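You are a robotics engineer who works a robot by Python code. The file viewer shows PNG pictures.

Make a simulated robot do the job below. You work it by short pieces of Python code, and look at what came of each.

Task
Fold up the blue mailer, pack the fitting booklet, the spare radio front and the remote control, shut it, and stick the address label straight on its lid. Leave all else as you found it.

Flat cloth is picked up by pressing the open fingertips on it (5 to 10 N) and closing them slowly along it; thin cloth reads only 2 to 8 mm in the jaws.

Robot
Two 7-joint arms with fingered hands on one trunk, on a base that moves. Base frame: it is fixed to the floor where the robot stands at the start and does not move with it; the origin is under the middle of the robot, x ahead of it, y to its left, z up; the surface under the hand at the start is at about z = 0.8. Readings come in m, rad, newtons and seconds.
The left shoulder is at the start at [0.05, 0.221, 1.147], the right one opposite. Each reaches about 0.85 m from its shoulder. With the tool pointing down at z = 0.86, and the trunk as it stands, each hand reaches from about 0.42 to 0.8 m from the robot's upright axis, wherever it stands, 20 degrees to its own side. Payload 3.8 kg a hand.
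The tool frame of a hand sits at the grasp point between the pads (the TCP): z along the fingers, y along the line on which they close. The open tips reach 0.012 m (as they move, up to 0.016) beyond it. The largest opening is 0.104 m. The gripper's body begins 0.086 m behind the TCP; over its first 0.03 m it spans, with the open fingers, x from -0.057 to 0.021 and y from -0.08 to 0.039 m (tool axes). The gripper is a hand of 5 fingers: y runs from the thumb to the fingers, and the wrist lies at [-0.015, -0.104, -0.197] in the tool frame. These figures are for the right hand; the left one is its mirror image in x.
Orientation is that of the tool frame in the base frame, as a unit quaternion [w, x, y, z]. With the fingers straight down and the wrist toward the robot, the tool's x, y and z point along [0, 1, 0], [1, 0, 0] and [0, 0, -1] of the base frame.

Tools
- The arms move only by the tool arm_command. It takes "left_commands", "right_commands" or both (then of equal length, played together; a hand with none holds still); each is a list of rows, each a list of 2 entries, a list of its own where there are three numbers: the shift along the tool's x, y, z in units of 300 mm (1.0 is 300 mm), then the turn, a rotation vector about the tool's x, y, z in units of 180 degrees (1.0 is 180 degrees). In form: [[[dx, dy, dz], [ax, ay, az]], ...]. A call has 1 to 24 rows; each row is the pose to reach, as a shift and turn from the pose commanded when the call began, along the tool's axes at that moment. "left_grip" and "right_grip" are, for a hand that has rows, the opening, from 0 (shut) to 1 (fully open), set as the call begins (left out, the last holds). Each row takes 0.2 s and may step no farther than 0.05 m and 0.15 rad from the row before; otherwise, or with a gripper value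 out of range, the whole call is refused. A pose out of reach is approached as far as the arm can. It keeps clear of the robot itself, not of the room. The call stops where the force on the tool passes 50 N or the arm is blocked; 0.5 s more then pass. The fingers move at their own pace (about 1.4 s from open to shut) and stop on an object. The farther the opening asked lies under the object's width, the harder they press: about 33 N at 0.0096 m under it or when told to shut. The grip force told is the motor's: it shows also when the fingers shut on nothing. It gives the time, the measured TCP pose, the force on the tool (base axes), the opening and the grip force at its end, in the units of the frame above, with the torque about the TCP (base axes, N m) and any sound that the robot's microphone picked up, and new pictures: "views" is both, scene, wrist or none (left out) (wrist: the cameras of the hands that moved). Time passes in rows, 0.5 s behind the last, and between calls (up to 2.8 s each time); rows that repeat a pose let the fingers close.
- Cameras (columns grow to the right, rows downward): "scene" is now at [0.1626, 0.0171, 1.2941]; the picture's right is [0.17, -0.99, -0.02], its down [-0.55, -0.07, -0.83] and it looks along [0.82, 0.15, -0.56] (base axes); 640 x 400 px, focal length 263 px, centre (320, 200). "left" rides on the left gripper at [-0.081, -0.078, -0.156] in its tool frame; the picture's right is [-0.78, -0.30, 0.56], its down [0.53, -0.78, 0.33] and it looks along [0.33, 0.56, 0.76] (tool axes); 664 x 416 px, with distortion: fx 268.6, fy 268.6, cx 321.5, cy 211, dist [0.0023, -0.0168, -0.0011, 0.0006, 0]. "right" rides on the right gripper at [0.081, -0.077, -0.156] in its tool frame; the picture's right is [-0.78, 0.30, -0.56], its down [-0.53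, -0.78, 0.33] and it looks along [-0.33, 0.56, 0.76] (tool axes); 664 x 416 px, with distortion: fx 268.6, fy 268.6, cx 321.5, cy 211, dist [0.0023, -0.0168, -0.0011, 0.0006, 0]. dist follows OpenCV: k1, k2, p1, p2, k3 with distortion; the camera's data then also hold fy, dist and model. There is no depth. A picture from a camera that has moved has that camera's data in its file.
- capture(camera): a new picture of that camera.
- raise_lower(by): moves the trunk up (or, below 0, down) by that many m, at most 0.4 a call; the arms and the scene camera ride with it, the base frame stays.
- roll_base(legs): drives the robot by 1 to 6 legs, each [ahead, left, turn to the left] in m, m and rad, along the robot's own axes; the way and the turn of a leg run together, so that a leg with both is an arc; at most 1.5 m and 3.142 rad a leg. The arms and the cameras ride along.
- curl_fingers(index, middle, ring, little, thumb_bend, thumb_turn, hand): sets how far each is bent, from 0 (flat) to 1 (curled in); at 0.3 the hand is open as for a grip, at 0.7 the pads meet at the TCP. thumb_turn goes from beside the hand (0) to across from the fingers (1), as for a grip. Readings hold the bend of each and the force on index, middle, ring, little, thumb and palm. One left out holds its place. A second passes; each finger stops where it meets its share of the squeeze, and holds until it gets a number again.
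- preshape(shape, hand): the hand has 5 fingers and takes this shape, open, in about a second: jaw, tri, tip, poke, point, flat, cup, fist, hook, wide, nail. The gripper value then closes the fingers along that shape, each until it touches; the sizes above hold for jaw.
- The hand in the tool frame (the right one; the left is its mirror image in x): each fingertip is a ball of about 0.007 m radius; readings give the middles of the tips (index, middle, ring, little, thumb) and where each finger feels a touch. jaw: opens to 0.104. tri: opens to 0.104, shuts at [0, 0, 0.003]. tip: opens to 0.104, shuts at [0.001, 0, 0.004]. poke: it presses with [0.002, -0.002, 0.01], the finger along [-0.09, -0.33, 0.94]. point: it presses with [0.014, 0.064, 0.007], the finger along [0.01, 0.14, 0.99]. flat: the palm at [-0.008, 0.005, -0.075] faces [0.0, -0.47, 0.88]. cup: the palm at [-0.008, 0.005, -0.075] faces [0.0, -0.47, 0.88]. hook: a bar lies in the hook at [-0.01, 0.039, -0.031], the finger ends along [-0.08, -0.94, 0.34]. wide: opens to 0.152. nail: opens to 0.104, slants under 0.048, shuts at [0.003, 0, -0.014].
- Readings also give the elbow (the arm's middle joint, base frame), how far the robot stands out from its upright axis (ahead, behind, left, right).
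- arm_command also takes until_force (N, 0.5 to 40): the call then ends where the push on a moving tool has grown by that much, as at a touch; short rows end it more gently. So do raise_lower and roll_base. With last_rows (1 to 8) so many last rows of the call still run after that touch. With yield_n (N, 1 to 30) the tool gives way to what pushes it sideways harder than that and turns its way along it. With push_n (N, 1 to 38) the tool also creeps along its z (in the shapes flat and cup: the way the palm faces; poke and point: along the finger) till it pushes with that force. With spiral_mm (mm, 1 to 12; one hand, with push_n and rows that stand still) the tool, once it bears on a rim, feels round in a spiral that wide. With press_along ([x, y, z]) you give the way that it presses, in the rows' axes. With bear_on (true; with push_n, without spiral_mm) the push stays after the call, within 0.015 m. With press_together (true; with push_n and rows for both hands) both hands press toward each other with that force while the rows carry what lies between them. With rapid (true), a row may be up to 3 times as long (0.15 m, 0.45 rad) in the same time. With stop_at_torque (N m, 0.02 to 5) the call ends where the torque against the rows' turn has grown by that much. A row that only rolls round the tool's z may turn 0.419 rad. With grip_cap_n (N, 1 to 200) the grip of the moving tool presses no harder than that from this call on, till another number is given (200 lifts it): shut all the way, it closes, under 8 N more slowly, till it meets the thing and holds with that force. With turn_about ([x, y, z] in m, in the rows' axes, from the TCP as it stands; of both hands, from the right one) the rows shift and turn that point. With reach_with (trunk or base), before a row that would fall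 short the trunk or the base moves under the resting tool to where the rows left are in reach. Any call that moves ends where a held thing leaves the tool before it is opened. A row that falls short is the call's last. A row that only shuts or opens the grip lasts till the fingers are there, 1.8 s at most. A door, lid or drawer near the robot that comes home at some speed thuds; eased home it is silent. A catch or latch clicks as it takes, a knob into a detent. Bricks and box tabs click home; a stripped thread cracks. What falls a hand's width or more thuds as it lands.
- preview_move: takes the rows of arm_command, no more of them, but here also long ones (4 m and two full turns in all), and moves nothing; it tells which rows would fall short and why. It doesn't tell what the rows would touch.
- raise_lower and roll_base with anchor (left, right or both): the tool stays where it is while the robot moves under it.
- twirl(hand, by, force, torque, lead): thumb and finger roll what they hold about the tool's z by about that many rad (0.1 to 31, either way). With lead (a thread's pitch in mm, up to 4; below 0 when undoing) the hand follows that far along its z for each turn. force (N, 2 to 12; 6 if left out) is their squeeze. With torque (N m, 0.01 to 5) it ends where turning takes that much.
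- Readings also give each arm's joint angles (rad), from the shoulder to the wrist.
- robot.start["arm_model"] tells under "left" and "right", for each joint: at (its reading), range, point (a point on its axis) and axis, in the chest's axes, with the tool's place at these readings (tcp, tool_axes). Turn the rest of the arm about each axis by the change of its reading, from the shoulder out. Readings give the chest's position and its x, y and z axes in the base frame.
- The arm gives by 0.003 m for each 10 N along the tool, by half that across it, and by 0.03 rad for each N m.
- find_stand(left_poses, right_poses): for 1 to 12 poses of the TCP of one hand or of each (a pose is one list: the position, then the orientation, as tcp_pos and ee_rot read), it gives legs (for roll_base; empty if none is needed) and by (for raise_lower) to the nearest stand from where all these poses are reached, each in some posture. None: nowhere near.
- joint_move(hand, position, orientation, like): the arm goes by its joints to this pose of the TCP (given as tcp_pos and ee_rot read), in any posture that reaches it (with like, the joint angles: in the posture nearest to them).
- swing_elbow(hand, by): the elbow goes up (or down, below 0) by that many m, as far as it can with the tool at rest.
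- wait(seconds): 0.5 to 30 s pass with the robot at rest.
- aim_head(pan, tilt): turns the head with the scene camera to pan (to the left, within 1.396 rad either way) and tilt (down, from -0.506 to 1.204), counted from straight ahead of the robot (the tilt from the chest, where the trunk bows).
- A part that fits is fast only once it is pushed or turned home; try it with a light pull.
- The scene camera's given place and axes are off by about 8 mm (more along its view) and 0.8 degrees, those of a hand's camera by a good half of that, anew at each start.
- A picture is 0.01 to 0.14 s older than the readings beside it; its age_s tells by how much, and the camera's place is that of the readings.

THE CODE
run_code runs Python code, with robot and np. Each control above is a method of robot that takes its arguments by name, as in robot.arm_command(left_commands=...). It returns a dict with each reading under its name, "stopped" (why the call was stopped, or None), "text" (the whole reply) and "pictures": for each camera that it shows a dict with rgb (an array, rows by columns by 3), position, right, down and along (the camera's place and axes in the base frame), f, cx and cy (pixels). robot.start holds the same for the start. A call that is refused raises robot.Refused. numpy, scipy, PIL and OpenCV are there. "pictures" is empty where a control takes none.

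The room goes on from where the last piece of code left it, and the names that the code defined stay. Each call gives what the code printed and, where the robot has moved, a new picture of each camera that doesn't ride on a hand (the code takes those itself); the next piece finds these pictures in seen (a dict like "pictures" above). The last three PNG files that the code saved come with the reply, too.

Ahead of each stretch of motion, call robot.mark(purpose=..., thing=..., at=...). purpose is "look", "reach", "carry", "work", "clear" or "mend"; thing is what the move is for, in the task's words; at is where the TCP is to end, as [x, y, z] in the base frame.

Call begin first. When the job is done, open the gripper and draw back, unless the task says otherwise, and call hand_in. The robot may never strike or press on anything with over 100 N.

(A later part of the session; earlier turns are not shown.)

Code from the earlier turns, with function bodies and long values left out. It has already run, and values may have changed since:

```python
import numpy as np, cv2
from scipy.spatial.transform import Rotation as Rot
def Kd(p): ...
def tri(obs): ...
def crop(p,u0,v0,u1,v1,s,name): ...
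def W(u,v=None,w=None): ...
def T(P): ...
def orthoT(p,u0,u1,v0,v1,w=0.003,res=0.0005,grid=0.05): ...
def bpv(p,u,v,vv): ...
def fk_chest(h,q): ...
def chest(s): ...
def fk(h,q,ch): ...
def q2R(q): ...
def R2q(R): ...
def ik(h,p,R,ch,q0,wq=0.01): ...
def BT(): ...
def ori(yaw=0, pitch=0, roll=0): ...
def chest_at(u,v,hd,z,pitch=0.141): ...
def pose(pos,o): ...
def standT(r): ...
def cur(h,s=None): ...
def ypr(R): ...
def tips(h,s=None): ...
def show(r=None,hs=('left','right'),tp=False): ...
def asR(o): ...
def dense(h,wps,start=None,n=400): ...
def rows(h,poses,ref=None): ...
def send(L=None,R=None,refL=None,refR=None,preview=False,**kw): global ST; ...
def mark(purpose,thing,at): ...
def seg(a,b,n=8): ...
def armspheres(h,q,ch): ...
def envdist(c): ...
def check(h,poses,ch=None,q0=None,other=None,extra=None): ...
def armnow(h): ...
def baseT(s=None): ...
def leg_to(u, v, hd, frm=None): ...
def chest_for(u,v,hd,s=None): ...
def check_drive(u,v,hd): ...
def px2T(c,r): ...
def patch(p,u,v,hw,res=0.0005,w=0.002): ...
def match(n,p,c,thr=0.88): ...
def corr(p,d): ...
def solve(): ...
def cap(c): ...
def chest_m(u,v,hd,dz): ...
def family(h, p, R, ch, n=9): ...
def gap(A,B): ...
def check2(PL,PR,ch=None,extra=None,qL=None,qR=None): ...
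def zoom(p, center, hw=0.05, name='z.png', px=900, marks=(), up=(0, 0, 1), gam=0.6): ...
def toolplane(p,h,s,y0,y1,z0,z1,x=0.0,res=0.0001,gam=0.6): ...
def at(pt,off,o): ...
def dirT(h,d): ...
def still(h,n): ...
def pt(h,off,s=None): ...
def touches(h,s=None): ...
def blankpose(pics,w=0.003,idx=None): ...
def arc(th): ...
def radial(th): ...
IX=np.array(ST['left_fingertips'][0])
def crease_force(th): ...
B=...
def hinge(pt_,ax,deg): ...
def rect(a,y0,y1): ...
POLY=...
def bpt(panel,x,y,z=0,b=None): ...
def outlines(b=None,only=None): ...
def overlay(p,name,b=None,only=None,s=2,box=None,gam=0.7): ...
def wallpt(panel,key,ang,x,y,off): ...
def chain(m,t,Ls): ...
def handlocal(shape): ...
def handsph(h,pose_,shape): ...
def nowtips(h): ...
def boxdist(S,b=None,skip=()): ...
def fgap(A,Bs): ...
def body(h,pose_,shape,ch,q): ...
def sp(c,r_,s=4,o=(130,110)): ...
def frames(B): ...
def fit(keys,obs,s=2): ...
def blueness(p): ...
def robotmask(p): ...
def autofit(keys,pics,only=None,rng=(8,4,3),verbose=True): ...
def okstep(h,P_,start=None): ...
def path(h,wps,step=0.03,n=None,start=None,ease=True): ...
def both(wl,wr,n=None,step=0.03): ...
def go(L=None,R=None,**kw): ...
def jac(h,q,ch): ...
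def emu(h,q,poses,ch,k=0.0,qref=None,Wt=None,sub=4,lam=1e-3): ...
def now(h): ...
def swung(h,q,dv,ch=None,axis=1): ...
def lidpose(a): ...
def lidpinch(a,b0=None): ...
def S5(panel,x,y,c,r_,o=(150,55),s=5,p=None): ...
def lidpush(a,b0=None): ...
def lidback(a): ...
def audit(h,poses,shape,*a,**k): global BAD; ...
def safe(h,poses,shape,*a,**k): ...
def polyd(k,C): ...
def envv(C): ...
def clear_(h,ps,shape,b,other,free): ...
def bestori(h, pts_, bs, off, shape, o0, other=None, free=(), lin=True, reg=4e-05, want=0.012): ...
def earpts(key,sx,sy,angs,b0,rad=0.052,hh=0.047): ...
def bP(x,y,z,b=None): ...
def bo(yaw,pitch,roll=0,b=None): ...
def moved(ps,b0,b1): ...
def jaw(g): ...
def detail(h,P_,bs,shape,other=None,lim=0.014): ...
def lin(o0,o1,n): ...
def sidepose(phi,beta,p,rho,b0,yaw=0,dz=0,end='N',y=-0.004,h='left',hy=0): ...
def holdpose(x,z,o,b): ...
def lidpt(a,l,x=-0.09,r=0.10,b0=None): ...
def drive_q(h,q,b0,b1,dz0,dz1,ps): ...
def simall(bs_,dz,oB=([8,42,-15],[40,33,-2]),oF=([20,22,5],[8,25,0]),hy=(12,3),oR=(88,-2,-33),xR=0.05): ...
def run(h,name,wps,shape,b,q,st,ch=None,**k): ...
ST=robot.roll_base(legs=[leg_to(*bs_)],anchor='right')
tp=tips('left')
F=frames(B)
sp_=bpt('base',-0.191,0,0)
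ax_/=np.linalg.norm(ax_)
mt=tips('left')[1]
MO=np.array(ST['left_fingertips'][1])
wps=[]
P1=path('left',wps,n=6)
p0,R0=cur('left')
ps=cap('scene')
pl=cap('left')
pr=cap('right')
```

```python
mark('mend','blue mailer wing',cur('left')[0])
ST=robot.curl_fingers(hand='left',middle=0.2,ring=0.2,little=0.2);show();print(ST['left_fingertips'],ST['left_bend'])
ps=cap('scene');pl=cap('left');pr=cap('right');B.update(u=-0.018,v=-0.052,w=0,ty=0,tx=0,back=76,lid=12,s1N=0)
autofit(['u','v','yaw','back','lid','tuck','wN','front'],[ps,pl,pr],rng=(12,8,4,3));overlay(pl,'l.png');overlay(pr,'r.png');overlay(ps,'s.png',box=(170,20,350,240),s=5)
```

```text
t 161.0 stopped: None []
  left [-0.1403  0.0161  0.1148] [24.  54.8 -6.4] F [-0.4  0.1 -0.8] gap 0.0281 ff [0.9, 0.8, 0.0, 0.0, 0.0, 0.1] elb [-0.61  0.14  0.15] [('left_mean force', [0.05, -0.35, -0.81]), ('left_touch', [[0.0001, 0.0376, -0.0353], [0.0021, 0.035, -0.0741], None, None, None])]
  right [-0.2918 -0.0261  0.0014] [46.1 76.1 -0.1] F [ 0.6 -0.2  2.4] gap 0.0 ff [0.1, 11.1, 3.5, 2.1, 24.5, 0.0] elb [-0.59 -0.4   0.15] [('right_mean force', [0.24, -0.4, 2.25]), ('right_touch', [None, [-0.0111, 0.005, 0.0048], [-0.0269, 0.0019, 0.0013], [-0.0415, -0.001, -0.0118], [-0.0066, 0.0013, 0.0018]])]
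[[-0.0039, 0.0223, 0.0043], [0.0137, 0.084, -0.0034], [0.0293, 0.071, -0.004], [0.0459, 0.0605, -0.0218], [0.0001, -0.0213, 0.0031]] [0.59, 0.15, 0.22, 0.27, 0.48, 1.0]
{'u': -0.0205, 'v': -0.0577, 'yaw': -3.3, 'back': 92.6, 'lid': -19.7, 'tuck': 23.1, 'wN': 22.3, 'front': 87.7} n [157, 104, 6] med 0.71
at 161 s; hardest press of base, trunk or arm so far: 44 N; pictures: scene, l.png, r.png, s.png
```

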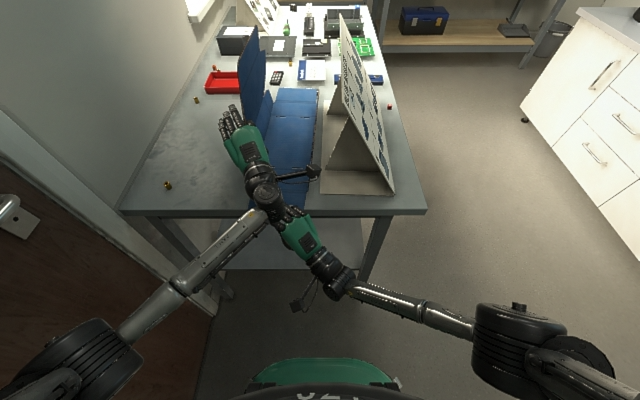

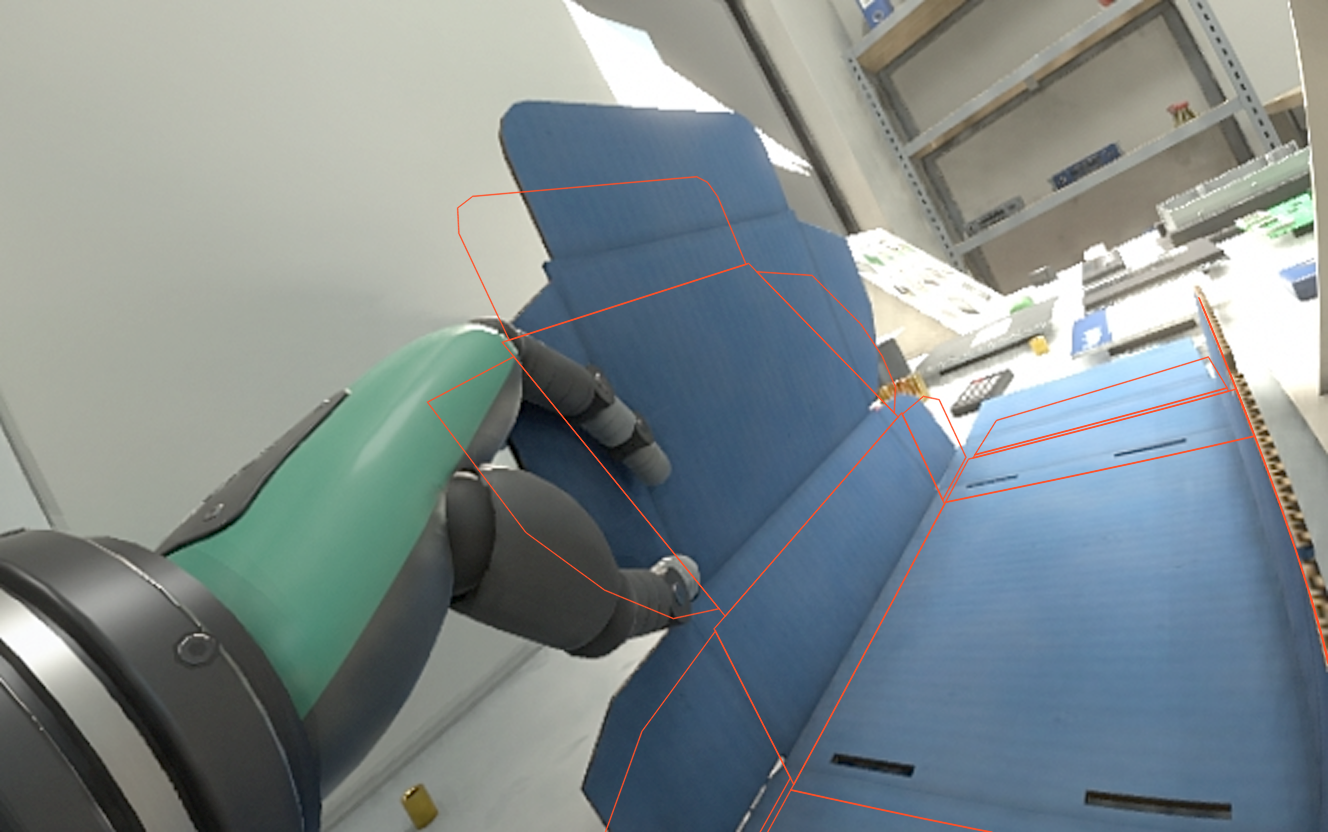

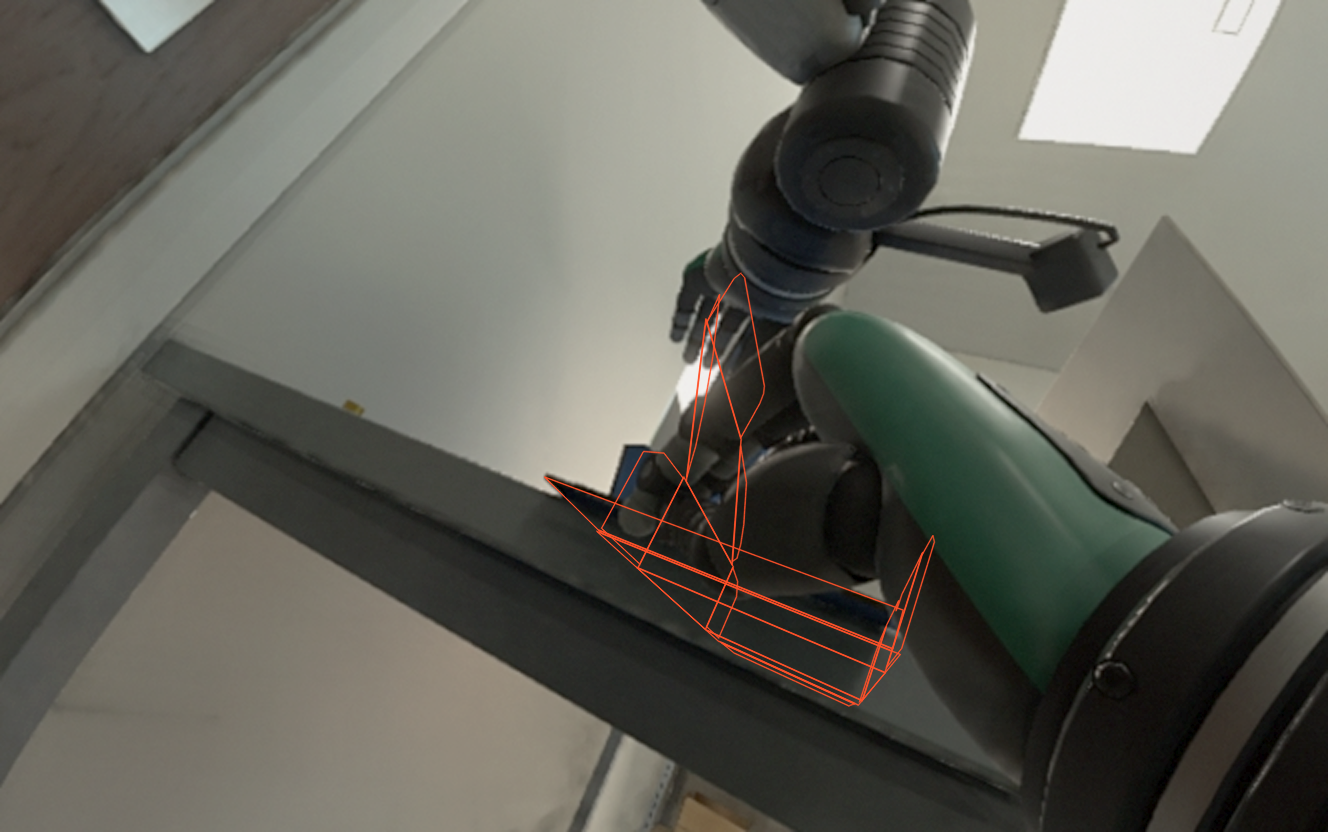

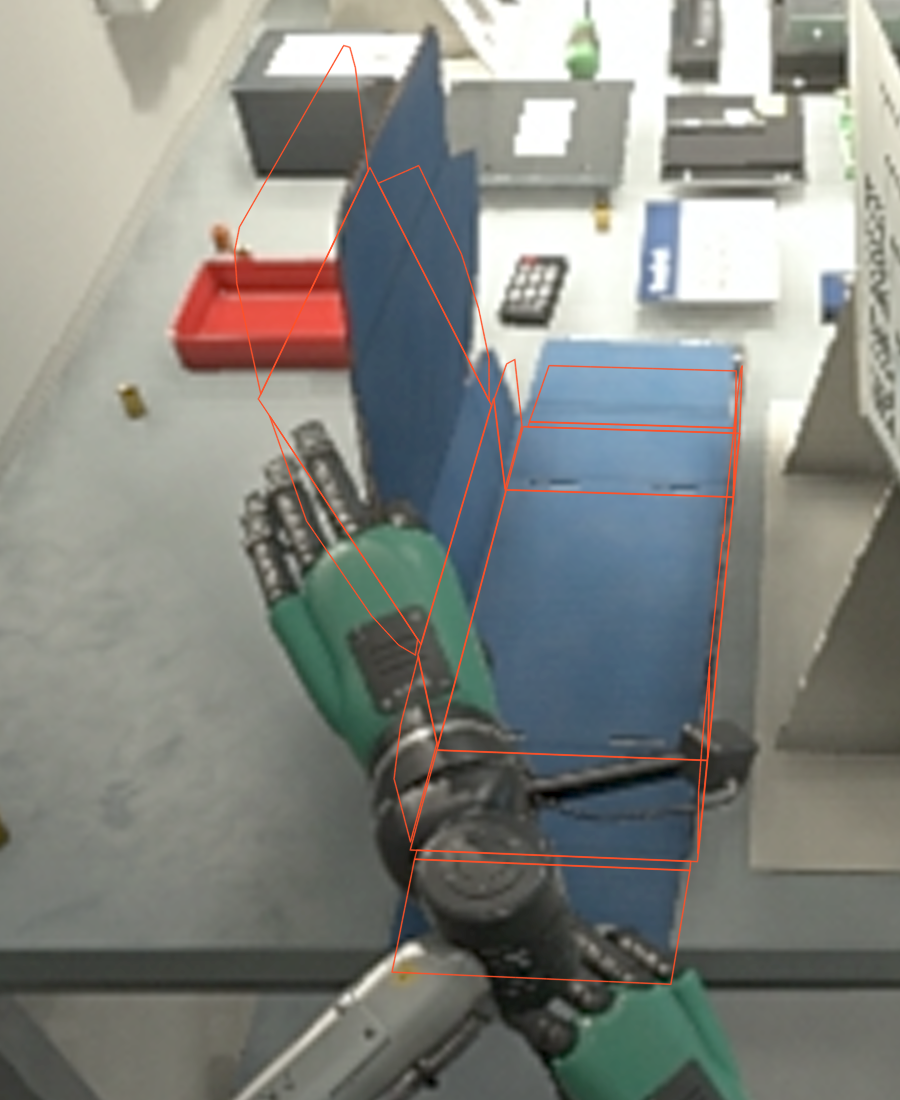

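```python
p0,R0=cur('left')
P1=path('left',[(p0+[-0.05,-0.018,0.006],R0),(p0+[-0.115,-0.035,0.014],R0)],n=6)
safe('left',P1,nowtips('left'),other=now('right'),skip=tuple(POLY))
mark('mend','blue mailer wing',P1[-1][0]);go(L=P1);show()
ps=cap('scene');pl=cap('left');pr=cap('right');B.update(u=-0.018,v=-0.057,yaw=-3.3,back=80,lid=15,tuck=2,wN=20,sF=5)
autofit(['u','v','yaw','back','lid','tuck','wN','front','sF'],[ps,pl,pr],rng=(10,6,4,3));overlay(pl,'l.png');overlay(ps,'s.png',box=(170,20,350,240),s=5);crop(pl,380,130,600,280,5,'l2.png')
```

```text
left err 0.000 {'other': (0.003, 'wrist', 'mcp', 0)} min|j6| 1.13 limit j4 0.56 q [ 0.16  0.38 -0.82  1.96 -1.24 -1.31  1.53]
Traceback (most recent call last):
  File "code104", line 3, in <module>
    safe('left',P1,nowtips('left'),other=now('right'),skip=tuple(POLY))
    ~~~~^^^^^^^^^^^^^^^^^^^^^^^^^^^^^^^^^^^^^^^^^^^^^^^^^^^^^^^^^^^^^^^
  File "code82", line 15, in safe
    if BAD: raise RuntimeError(str(BAD))
            ^^^^^^^^^^^^^^^^^^^^^^^^^^^^
RuntimeError: [('other', (0.003, 'wrist', 'mcp', 0))]
at 161 s; hardest press of base, trunk or arm so far: 44 N; pictures: none, as the robot has not moved
```

```python
P1=path('left',[(p0+[-0.02,-0.006,0.011],R0),(p0+[-0.055,-0.018,0.018],R0),(p0+[-0.115,-0.035,0.022],R0)],n=6)
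audit('left',P1,nowtips('left'),other=now('right'),skip=tuple(POLY));assert all(k=='other' and v[0]>0.003 for k,v in BAD)
mark('mend','blue mailer wing',P1[-1][0]);go(L=P1);show()
ps=cap('scene');pl=cap('left');pr=cap('right');B.update(u=-0.018,v=-0.057,yaw=-3.3,back=80,lid=15,tuck=2,wN=20,sF=5)
autofit(['u','v','yaw','back','lid','tuck','wN','front','sF'],[ps,pl,pr],rng=(10,6,4,3));overlay(pl,'l.png');overlay(ps,'s.png',box=(170,20,350,240),s=5);crop(pl,380,130,600,280,5,'l2.png')
```

```text
left err 0.000 {'other': (0.009, 'wrist', 'mcp', 0)} min|j6| 1.13 limit j4 0.53 q [ 0.16  0.38 -0.81  1.98 -1.23 -1.31  1.51]
t 162.7 stopped: None []
  left [-0.2553 -0.02    0.1377] [24.  54.7 -6.3] F [ 0.6  0.1 -0.2] gap 0.0281 ff [0.1, 0.0, 0.0, 0.1, 0.0, 0.1] elb [-0.68  0.15  0.13] []
  right [-0.2919 -0.026   0.0014] [46.1 76.1 -0.1] F [-0.2 -0.4  1. ] gap 0.0 ff [0.0, 11.0, 3.2, 2.5, 25.5, 0.1] elb [-0.59 -0.4   0.15] [('right_touch', [None, [-0.011, 0.0039, 0.0049], [-0.0271, 0.0015, 0.0017], [-0.0433, -0.0005, -0.0116], [-0.0059, 0.0017, 0.0023]])]
{'u': -0.0149, 'v': -0.0538, 'yaw': -3.3, 'back': 82.3, 'lid': 12.8, 'tuck': 1.8, 'wN': 17.7, 'front': 84.6, 'sF': 6.5} n [269, 240, 7] med 0.49
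at 163 s; hardest press of base, trunk or arm so far: 44 N; pictures: scene, l.png, s.png, l2.png
```

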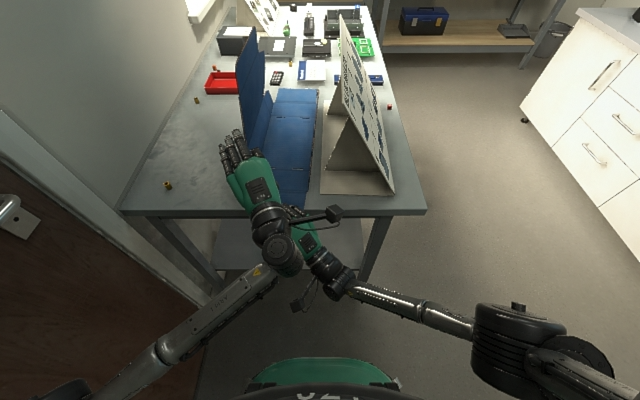

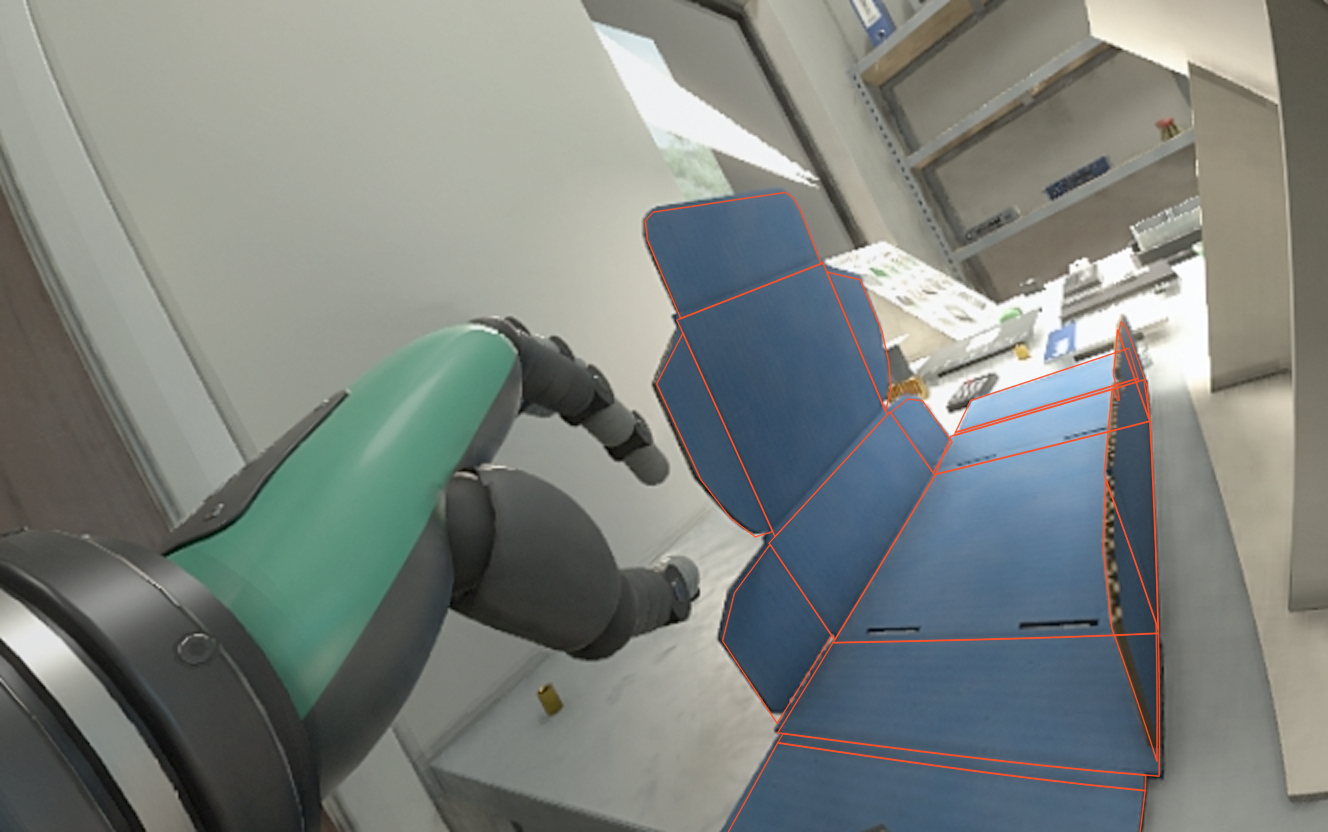

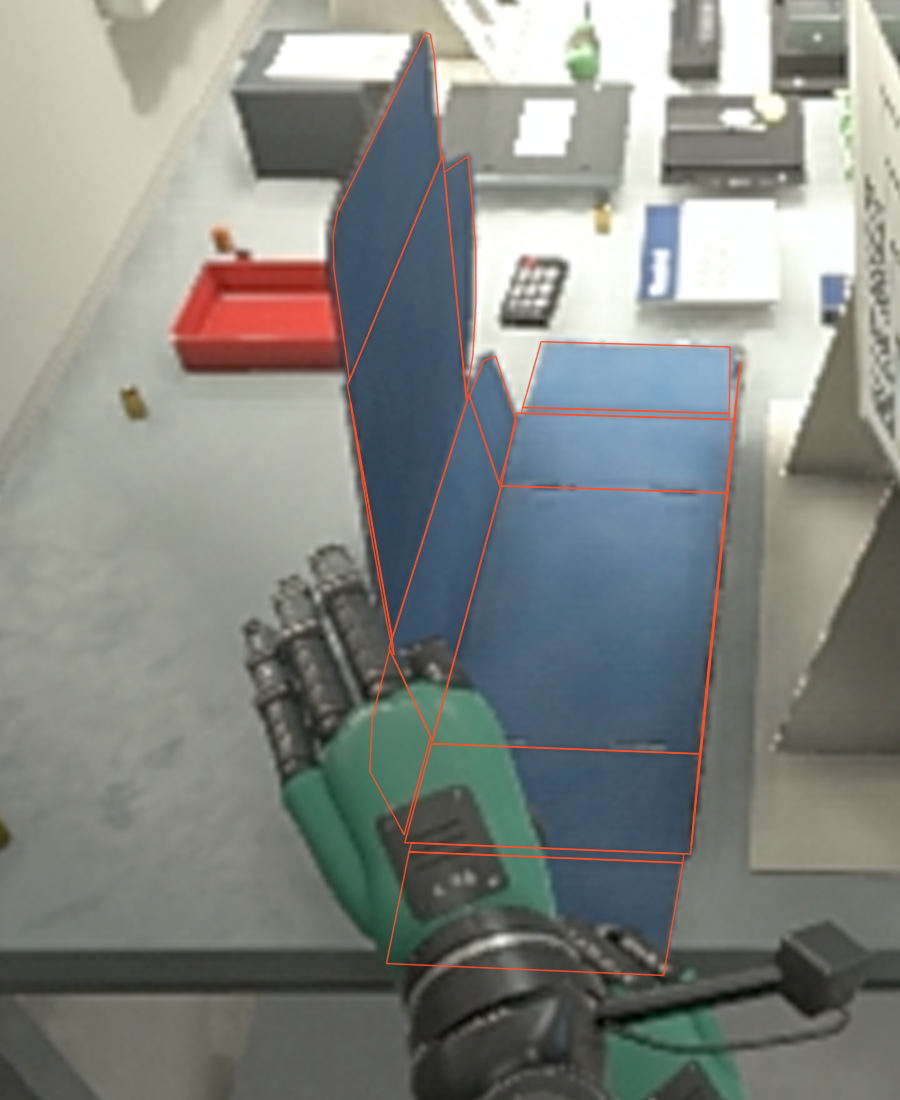

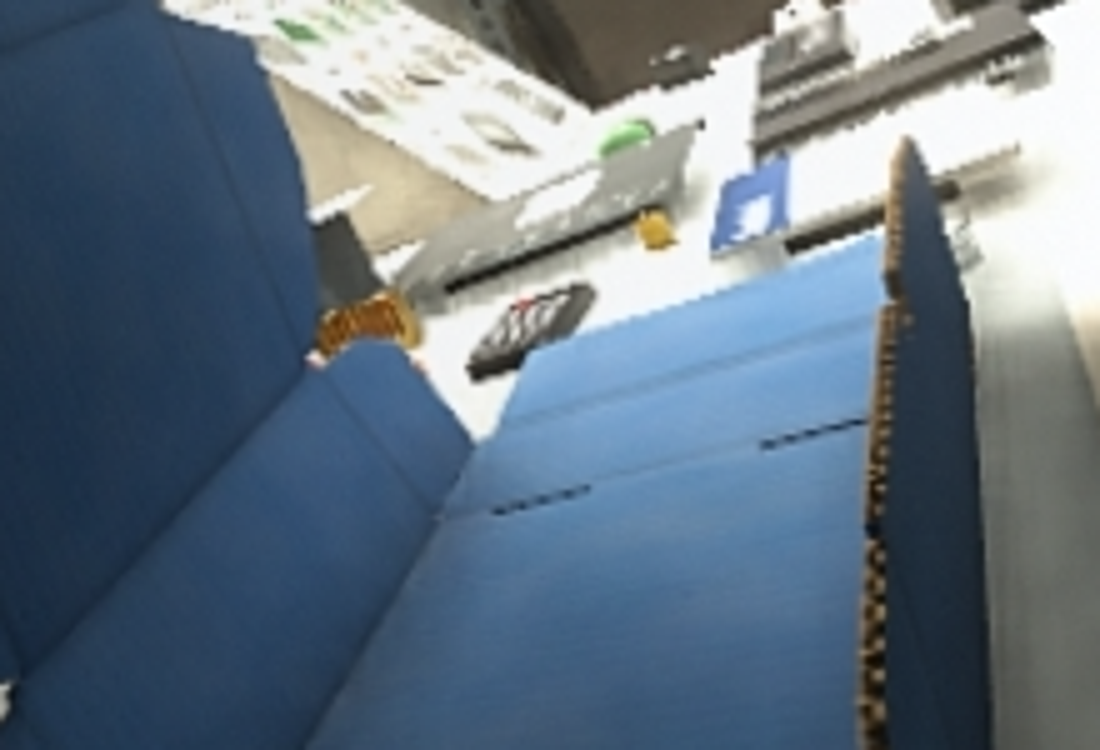

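```python
B['sF']=0
B0=dict(B,u=-0.095,v=-0.05,yaw=-2)
Rg=(bP(-0.231,0.005,0.0,B0),ori(46,76,0));oth=handsph('right',Rg,'sh0')
angs=[0,20,40,65,90,118]
pB,bsB=earpts('eBN',-1,1,angs,B0,rad=0.053,hh=0.045)
for oB in (([5,18,-25],[28,22,-12]),([15,22,-25],[35,22,-12]),([20,15,-28],[40,18,-15]),([10,28,-18],[30,26,-8])):
    PB=[at(p,IX,o) for p,o in zip(pB,lin(*oB,6))];print(oB);detail('left',PB,bsB,'point',oth,lim=0.012)
    q,st=run('left','to',[((-0.32,0.01,0.13),ori(20,40,-14)),(PB[0][0]+[-0.03,0.018,0.03],PB[0][1]),(PB[0][0]+[0,0.012,0],PB[0][1])],'point',B0,ST['left_joint angles'],cur('left'),other=oth)
    q,st=run('left','ear',PB,'point',B0,q,st,other=oth,skip=('eBN',))
```

```text
([5, 18, -25], [28, 22, -12])
0 {'eBN': (-0.0, 'f0tip')}
1 {'eBN': (-0.0, 'f0tip')}
2 {'eBN': (-0.0, 'f0tip')}
3 {'eBN': (-0.0, 'f0tip'), 'other': (0.018, 'thenar', 'f0')}
4 {'eBN': (-0.0, 'f0tip'), 'other': (0.024, 'thenar', 'f2')}
5 {'eBN': (-0.0, 'f0tip')}
to 11 left err 0.000 {'eBN': (0.012, 'f0tip', 10), 'wN': (-0.003, 'f0tip', 1), 'wall': (-0.042, 'elbow', 8)} min|j6| 0.58 limit j4 0.08 q [-0.16  1.06 -0.46  2.14 -0.18 -0.58  1.65]
      elbow [-0.73  0.32  0.25]
ear 7 left err 0.000 {'wN': (0.014, 'mcp', 6), 'wall': (-0.014, 'elbow', 0), 'other': (0.02, 'thenar', 'f0', 3)} min|j6| 0.63 limit j4 0.34 q [ 0.23  0.35 -0.73  1.87 -0.59 -1.31  1.45]
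      elbow [-0.66  0.15  0.14]
([15, 22, -25], [35, 22, -12])
0 {'eBN': (-0.0, 'f0tip')}
1 {'eBN': (-0.0, 'f0tip')}
2 {'eBN': (-0.0, 'f0tip'), 'other': (0.017, 'thenar', 'f0')}
3 {'eBN': (-0.0, 'f0tip'), 'other': (0.012, 'thenar', 'f0')}
4 {'eBN': (-0.0, 'f0tip'), 'other': (0.018, 'thenar', 'f2')}
5 {'eBN': (-0.0, 'f0tip')}
to 10 left err 0.000 {'eBN': (0.012, 'f0tip', 9), 'wN': (-0.001, 'f0tip', 1), 'wall': (-0.005, 'elbow', 7)} min|j6| 0.80 limit j4 0.12 q [-0.18  0.85 -0.49  2.15 -0.45 -0.8   1.74]
      elbow [-0.75  0.28  0.21]
ear 6 left err 0.000 {'wall': (0.028, 'elbow', 0), 'other': (0.013, 'thenar', 'f0', 2)} min|j6| 0.85 limit j4 0.36 q [ 0.24  0.23 -0.72  1.79 -0.7  -1.39  1.48]
      elbow [-0.65  0.11  0.13]
([20, 15, -28], [40, 18, -15])
0 {'eBN': (-0.0, 'f0tip')}
1 {'eBN': (-0.0, 'f0tip')}
2 {'eBN': (-0.0, 'f0tip'), 'other': (0.022, 'thenar', 'f0')}
3 {'eBN': (-0.0, 'f0tip'), 'other': (0.02, 'thenar', 'f0')}
4 {'eBN': (-0.0, 'f0tip'), 'other': (0.024, 'thenar', 'f2')}
5 {'eBN': (-0.0, 'f0tip')}
to 11 left err 0.000 {'eBN': (0.012, 'f0tip', 10), 'wN': (-0.002, 'f0tip', 1), 'wall': (-0.004, 'elbow', 8)} min|j6| 0.85 limit j4 0.09 q [-0.17  0.84 -0.44  2.18 -0.25 -0.85  1.67]
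      elbow [-0.75  0.28  0.21]
ear 6 left err 0.000 {'wall': (0.03, 'elbow', 0), 'other': (0.019, 'thenar', 'f0', 2)} min|j6| 0.91 limit j4 0.33 q [ 0.27  0.2  -0.71  1.78 -0.65 -1.45  1.53]
      elbow [-0.64  0.11  0.13]
([10, 28, -18], [30, 26, -8])
0 {'eBN': (-0.0, 'f0tip')}
1 {'eBN': (-0.0, 'f0tip')}
2 {'eBN': (-0.0, 'f0tip'), 'other': (0.016, 'thenar', 'f0')}
3 {'eBN': (-0.0, 'f0tip'), 'other': (0.006, 'thenar', 'f0')}
4 {'eBN': (-0.0, 'f0tip'), 'other': (0.014, 'thenar', 'f2')}
5 {'eBN': (-0.0, 'f0tip'), 'other': (0.023, 'thenar', 'f2')}
to 9 left err 0.000 {'eBN': (0.012, 'f0tip', 8), 'wN': (-0.001, 'f0tip', 1), 'wall': (-0.007, 'elbow', 6)} min|j6| 0.79 limit j4 0.13 q [-0.17  0.86 -0.54  2.12 -0.62 -0.79  1.75]
      elbow [-0.75  0.28  0.21]
ear 6 left err 0.000 {'wall': (0.025, 'elbow', 0), 'other': (0.009, 'thenar', 'f0', 2)} min|j6| 0.83 limit j4 0.39 q [ 0.22  0.26 -0.73  1.8  -0.75 -1.33  1.42]
      elbow [-0.66  0.12  0.13]
at 163 s; hardest press of base, trunk or arm so far: 44 N; pictures: none, as the robot has not moved
```

```python
for uu,vv,yy in ((-0.055,-0.05,0),(-0.065,-0.045,5)):
  B0=dict(B,u=uu,v=vv,yaw=yy)
  Rg=(bP(-0.231,0.0,0.0,B0),ori(46,76,0));oth=handsph('right',Rg,'sh0')
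  pB,bsB=earpts('eBN',-1,1,angs,B0,rad=0.053,hh=0.045)
  for oB in (([20,22,-24],[38,18,-14]),([25,18,-26],[42,18,-15])):
    PB=[at(p,IX,o) for p,o in zip(pB,lin(*oB,6))];print(uu,oB);detail('left',PB,bsB,'point',oth,lim=0.012)
    q,st=run('left','to',[((-0.30,-0.01,0.12),ori(22,42,-14)),(PB[0][0]+[-0.025,0.01,0.015],PB[0][1]),(PB[0][0]+[0,0.009,0],PB[0][1])],'point',B0,ST['left_joint angles'],cur('left'),other=oth)
    q,st=run('left','ear',PB,'point',B0,q,st,other=oth,skip=('eBN',))
```

```text
-0.055 ([20, 22, -24], [38, 18, -14])
0 {'eBN': (-0.0, 'f0tip')}
1 {'eBN': (-0.0, 'f0tip')}
2 {'eBN': (-0.0, 'f0tip'), 'other': (0.021, 'thenar', 'f0')}
3 {'eBN': (-0.0, 'f0tip'), 'other': (0.017, 'thenar', 'f0')}
4 {'eBN': (-0.0, 'f0tip'), 'other': (0.025, 'thenar', 'f2')}
5 {'eBN': (-0.0, 'f0tip')}
to 9 left err 0.000 {'eBN': (0.009, 'f0tip', 7), 'wN': (0.01, 'f0tip', 0), 'wall': (0.045, 'elbow', 7)} min|j6| 0.91 limit j4 0.28 q [-0.03  0.69 -0.54  2.05 -0.44 -0.91  1.64]
      elbow [-0.72  0.24  0.17]
ear 6 left err 0.000 {'other': (0.016, 'thenar', 'f0', 2)} min|j6| 0.96 limit j4 0.47 q [ 0.36  0.16 -0.68  1.66 -0.6  -1.39  1.48]
      elbow [-0.62  0.1   0.14]
-0.055 ([25, 18, -26], [42, 18, -15])
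0 {'eBN': (-0.0, 'f0tip')}
1 {'eBN': (-0.0, 'f0tip')}
2 {'eBN': (-0.0, 'f0tip'), 'other': (0.02, 'thenar', 'f0')}
3 {'eBN': (-0.0, 'f0tip'), 'other': (0.019, 'thenar', 'f0')}
4 {'eBN': (-0.0, 'f0tip'), 'other': (0.025, 'thenar', 'f2')}
5 {'eBN': (-0.0, 'f0tip')}
to 9 left err 0.000 {'eBN': (0.009, 'f0tip', 7), 'wN': (0.009, 'f0tip', 0)} min|j6| 0.98 limit j4 0.27 q [-0.03  0.63 -0.52  2.07 -0.38 -0.98  1.62]
      elbow [-0.72  0.23  0.16]
ear 6 left err 0.000 {'other': (0.016, 'thenar', 'f0', 2)} min|j6| 1.03 limit j4 0.46 q [ 0.38  0.11 -0.68  1.61 -0.65 -1.42  1.54]
      elbow [-0.62  0.08  0.14]
-0.065 ([20, 22, -24], [38, 18, -14])
0 {'eBN': (-0.0, 'f0tip')}
1 {'eBN': (-0.0, 'f0tip')}
2 {'eBN': (-0.0, 'f0tip'), 'other': (0.025, 'thenar', 'f0')}
3 {'eBN': (-0.0, 'f0tip'), 'other': (0.018, 'thenar', 'f0')}
4 {'eBN': (-0.0, 'f0tip'), 'other': (0.029, 'thenar', 'f2')}
5 {'eBN': (-0.0, 'f0tip'), 'wN': (0.011, 'mcp')}
to 9 left err 0.000 {'eBN': (0.009, 'f0tip', 8), 'wN': (-0.001, 'f0tip', 0), 'wall': (0.045, 'elbow', 7)} min|j6| 0.94 limit j4 0.26 q [-0.07  0.68 -0.56  2.09 -0.49 -0.94  1.67]
      elbow [-0.73  0.24  0.17]
ear 6 left err 0.000 {'wN': (0.011, 'mcp', 5), 'other': (0.019, 'thenar', 'f0', 2)} min|j6| 0.99 limit j4 0.43 q [ 0.33  0.16 -0.69  1.7  -0.62 -1.4   1.48]
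      elbow [-0.63  0.1   0.13]
-0.065 ([25, 18, -26], [42, 18, -15])
0 {'eBN': (-0.0, 'f0tip')}
1 {'eBN': (-0.0, 'f0tip')}
2 {'eBN': (-0.0, 'f0tip'), 'other': (0.024, 'thenar', 'f0')}
3 {'eBN': (-0.0, 'f0tip'), 'other': (0.019, 'thenar', 'f0')}
4 {'eBN': (-0.0, 'f0tip'), 'other': (0.028, 'thenar', 'f2')}
5 {'eBN': (-0.0, 'f0tip')}
to 9 left err 0.000 {'eBN': (0.009, 'f0tip', 8), 'wN': (-0.002, 'f0tip', 0)} min|j6| 1.00 limit j4 0.25 q [-0.07  0.63 -0.53  2.11 -0.43 -1.    1.64]
      elbow [-0.73  0.23  0.16]
ear 6 left err 0.000 {'other': (0.018, 'thenar', 'f0', 2)} min|j6| 1.05 limit j4 0.41 q [ 0.34  0.11 -0.68  1.65 -0.67 -1.44  1.53]
      elbow [-0.62  0.08  0.13]
at 163 s; hardest press of base, trunk or arm so far: 44 N; pictures: none, as the robot has not moved
```

```python
B0=dict(B,u=-0.06,v=-0.05,yaw=-1)
Rh=moved(cur('right'),B,B0)
L,R=both([((-0.30,-0.012,0.14),ori(24,47,-11)),((-0.315,0.01,0.125),ori(24,38,-17))],[Rh],n=5)
safe('left',L,nowtips('left'),bs=B0,other=handsph('right',Rh,'sh0'))
mark('mend','blue mailer',Rh[0]);go(L=L,R=R);show()
ps=cap('scene');pl=cap('left');pr=cap('right');B.update(u=-0.06,v=-0.05,yaw=-1)
autofit(['u','v','yaw','back','lid','wN','front'],[ps,pl,pr],rng=(10,6,4,3));overlay(pl,'l.png');overlay(ps,'s.png',box=(170,20,350,240),s=5);overlay(pr,'r.png')
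p,R_=cur('right');print('pinch in box',(p-bP(0,0,0))@frames(B)['base'][:3,:3])
```

```text
left err 0.000 {'wN': (0.014, 'f1tip', 0)} min|j6| 1.29 limit j4 0.20 q [-0.06  0.55 -0.65  2.31 -0.88 -1.29  1.52]
t 164.8 stopped: None []
  left [-0.3142  0.0102  0.1242] [ 23.9  38.1 -16.9] F [ 0.7 -0.3  1.2] gap 0.0281 ff [0.1, 0.1, 0.0, 0.0, 0.0, 0.1] elb [-0.74  0.2   0.15] []
  right [-0.3383 -0.0318  0.0027] [48.3 76.3 -0.2] F [0.2 0.3 1.3] gap 0.0 ff [0.0, 11.0, 2.7, 2.5, 25.7, 0.0] elb [-0.6  -0.43  0.15] [('right_touch', [None, [-0.0116, 0.0042, 0.0049], [-0.0267, 0.002, 0.0008], [-0.0414, -0.0009, -0.0112], [-0.006, 0.001, 0.0014]])]
{'u': -0.058, 'v': -0.048, 'yaw': -0.7, 'back': 80.2, 'lid': 14.7, 'wN': 17.4, 'front': 84.3} n [298, 168, 21] med 0.62
pinch in box [-0.28053014  0.01253793  0.0012    ]
at 165 s; hardest press of base, trunk or arm so far: 44 N; pictures: scene, l.png, s.png, r.png
```

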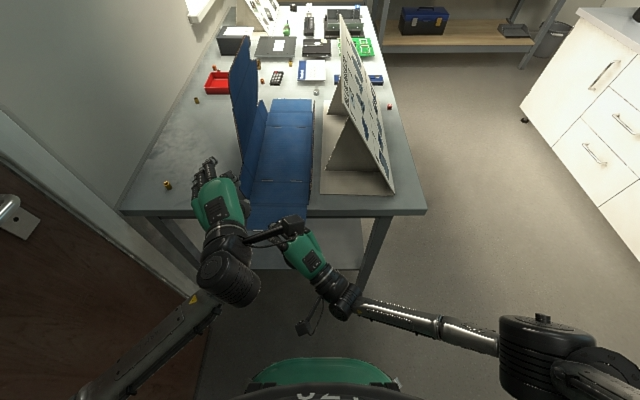

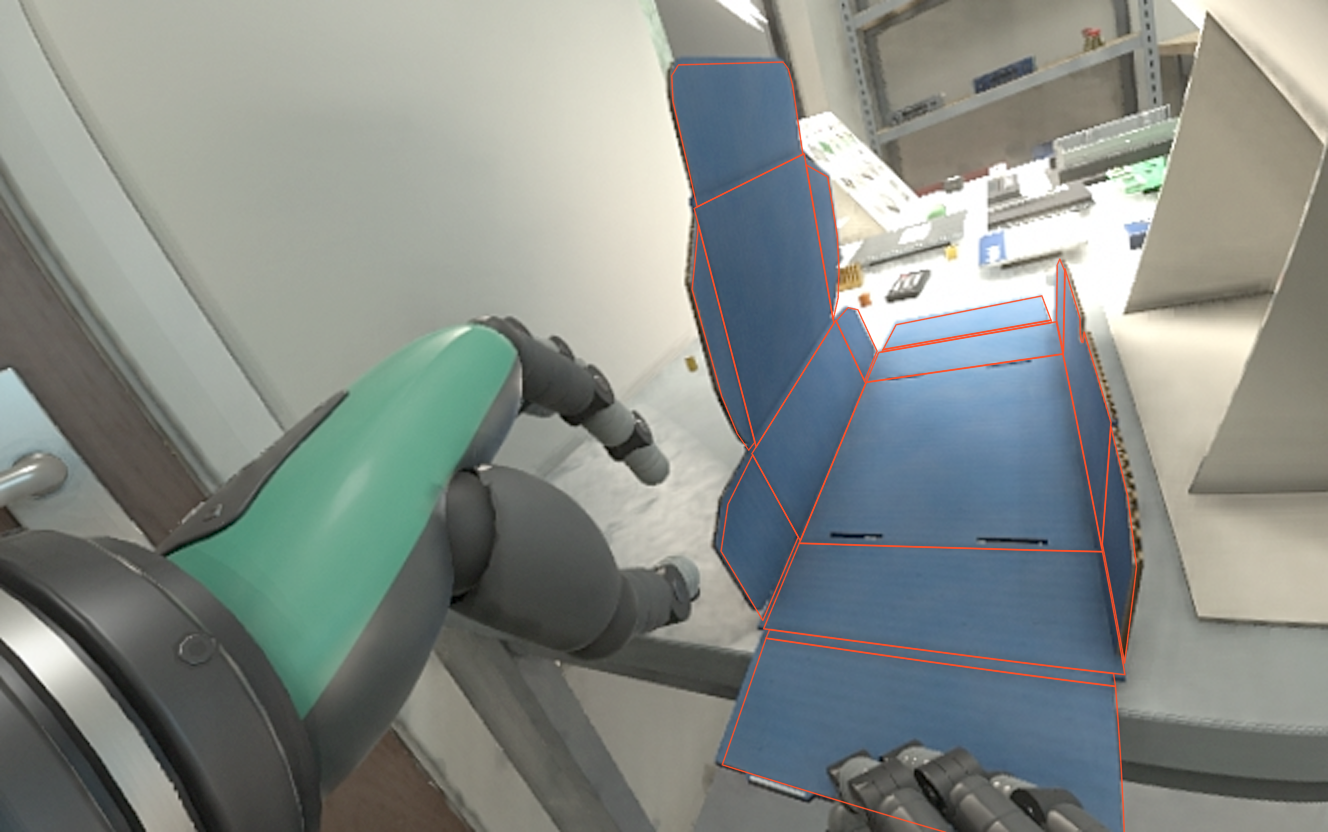

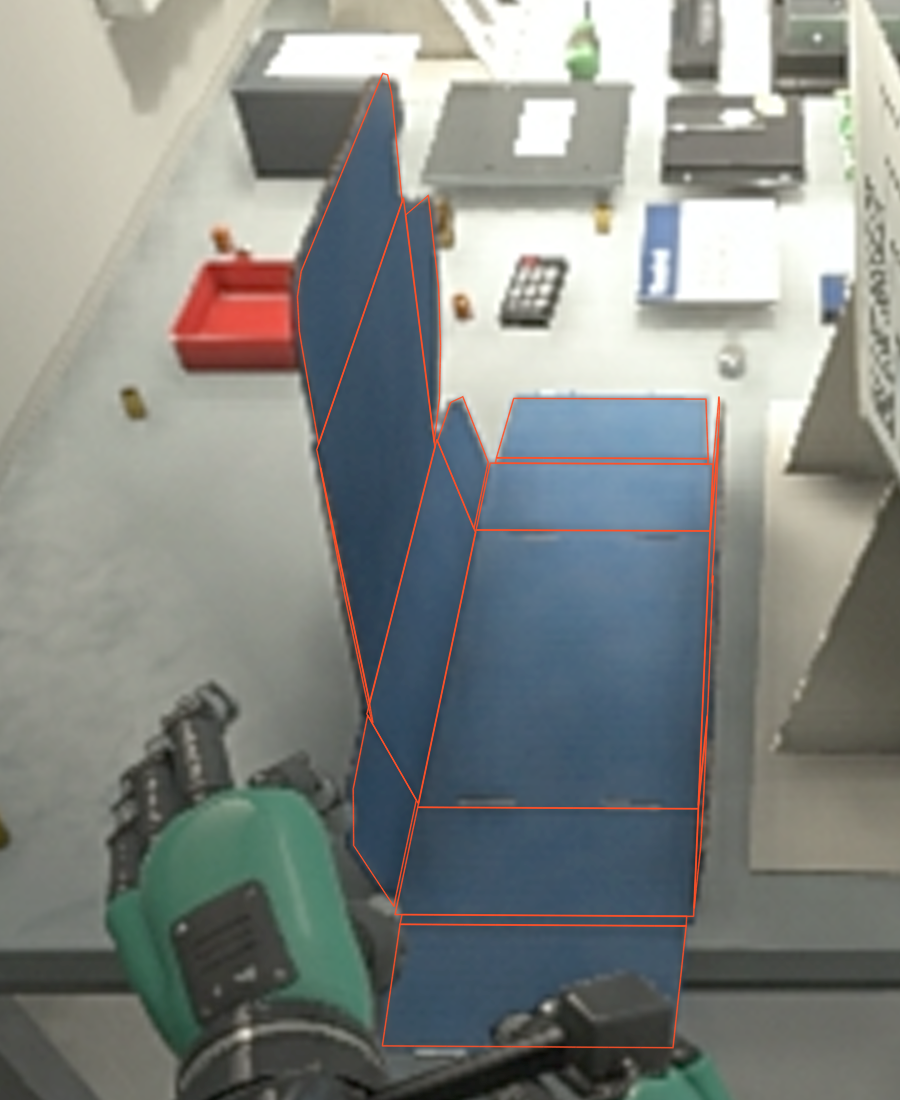

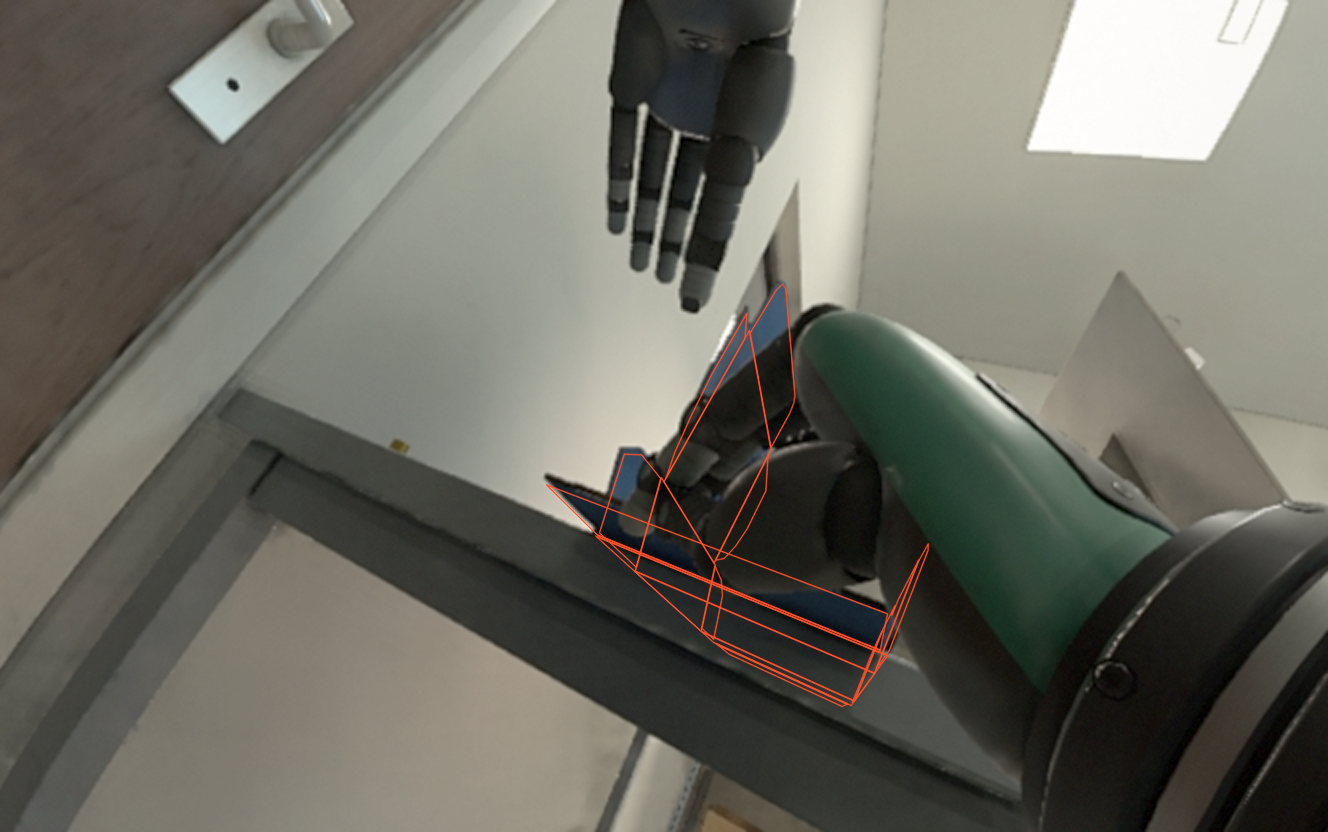

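```python
p,R_=cur('right');tg=(np.array([-0.296,-0.043,0.001]),ori(46,76,0))
P1=[(p,R_),(p+[0.004,0,0],R_)]+path('right',[tg],n=2,start=(p+[0.004,0,0],R_))
mark('mend','blue mailer',tg[0]);go(R=P1,right_grip=0.3)
go(R=still('right',3),right_grip=0.0,grip_cap_n=200)
ST=robot.preshape(shape='point',hand='left');show();print(ST['left_fingertips'])
ps=cap('scene');pl=cap('left')
autofit(['u','v','yaw','back','lid','wN','front','eBN'],[ps,pl],rng=(6,4,3));overlay(pl,'l.png')
```

```text
t 171.0 stopped: None []
  left [-0.3145  0.0101  0.1245] [ 23.9  38.1 -17. ] F [0.7 0.6 0.2] gap 0.0001 ff [0.0, 0.0, 0.1, 0.1, 0.0, 0.0] elb [-0.74  0.2   0.15] []
  right [-0.2948 -0.0425  0.0012] [46.1 76.2  0.2] F [1.3 0.9 4.1] gap 0.0002 ff [19.9, 8.0, 5.0, 0.0, 29.1, 0.0] elb [-0.58 -0.42  0.16] [('right_touch', [[0.0071, 0.0037, 0.0051], [-0.0096, 0.0039, 0.0047], [-0.028, 0.0031, 0.001], None, [0.0, 0.0004, 0.0001]])]
[[-0.0141, 0.067, -0.0025], [0.0101, -0.0066, -0.0569], [0.0264, -0.0101, -0.0568], [0.0374, -0.0099, -0.0626], [-0.0185, 0.0345, -0.0273]]
{'u': -0.0555, 'v': -0.0486, 'yaw': -0.7, 'back': 77.7, 'lid': 16.2, 'wN': 17.3, 'front': 85.2, 'eBN': -2.5} n [302, 195] med 0.5
at 171 s; hardest press of base, trunk or arm so far: 44 N; pictures: scene, l.png
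```

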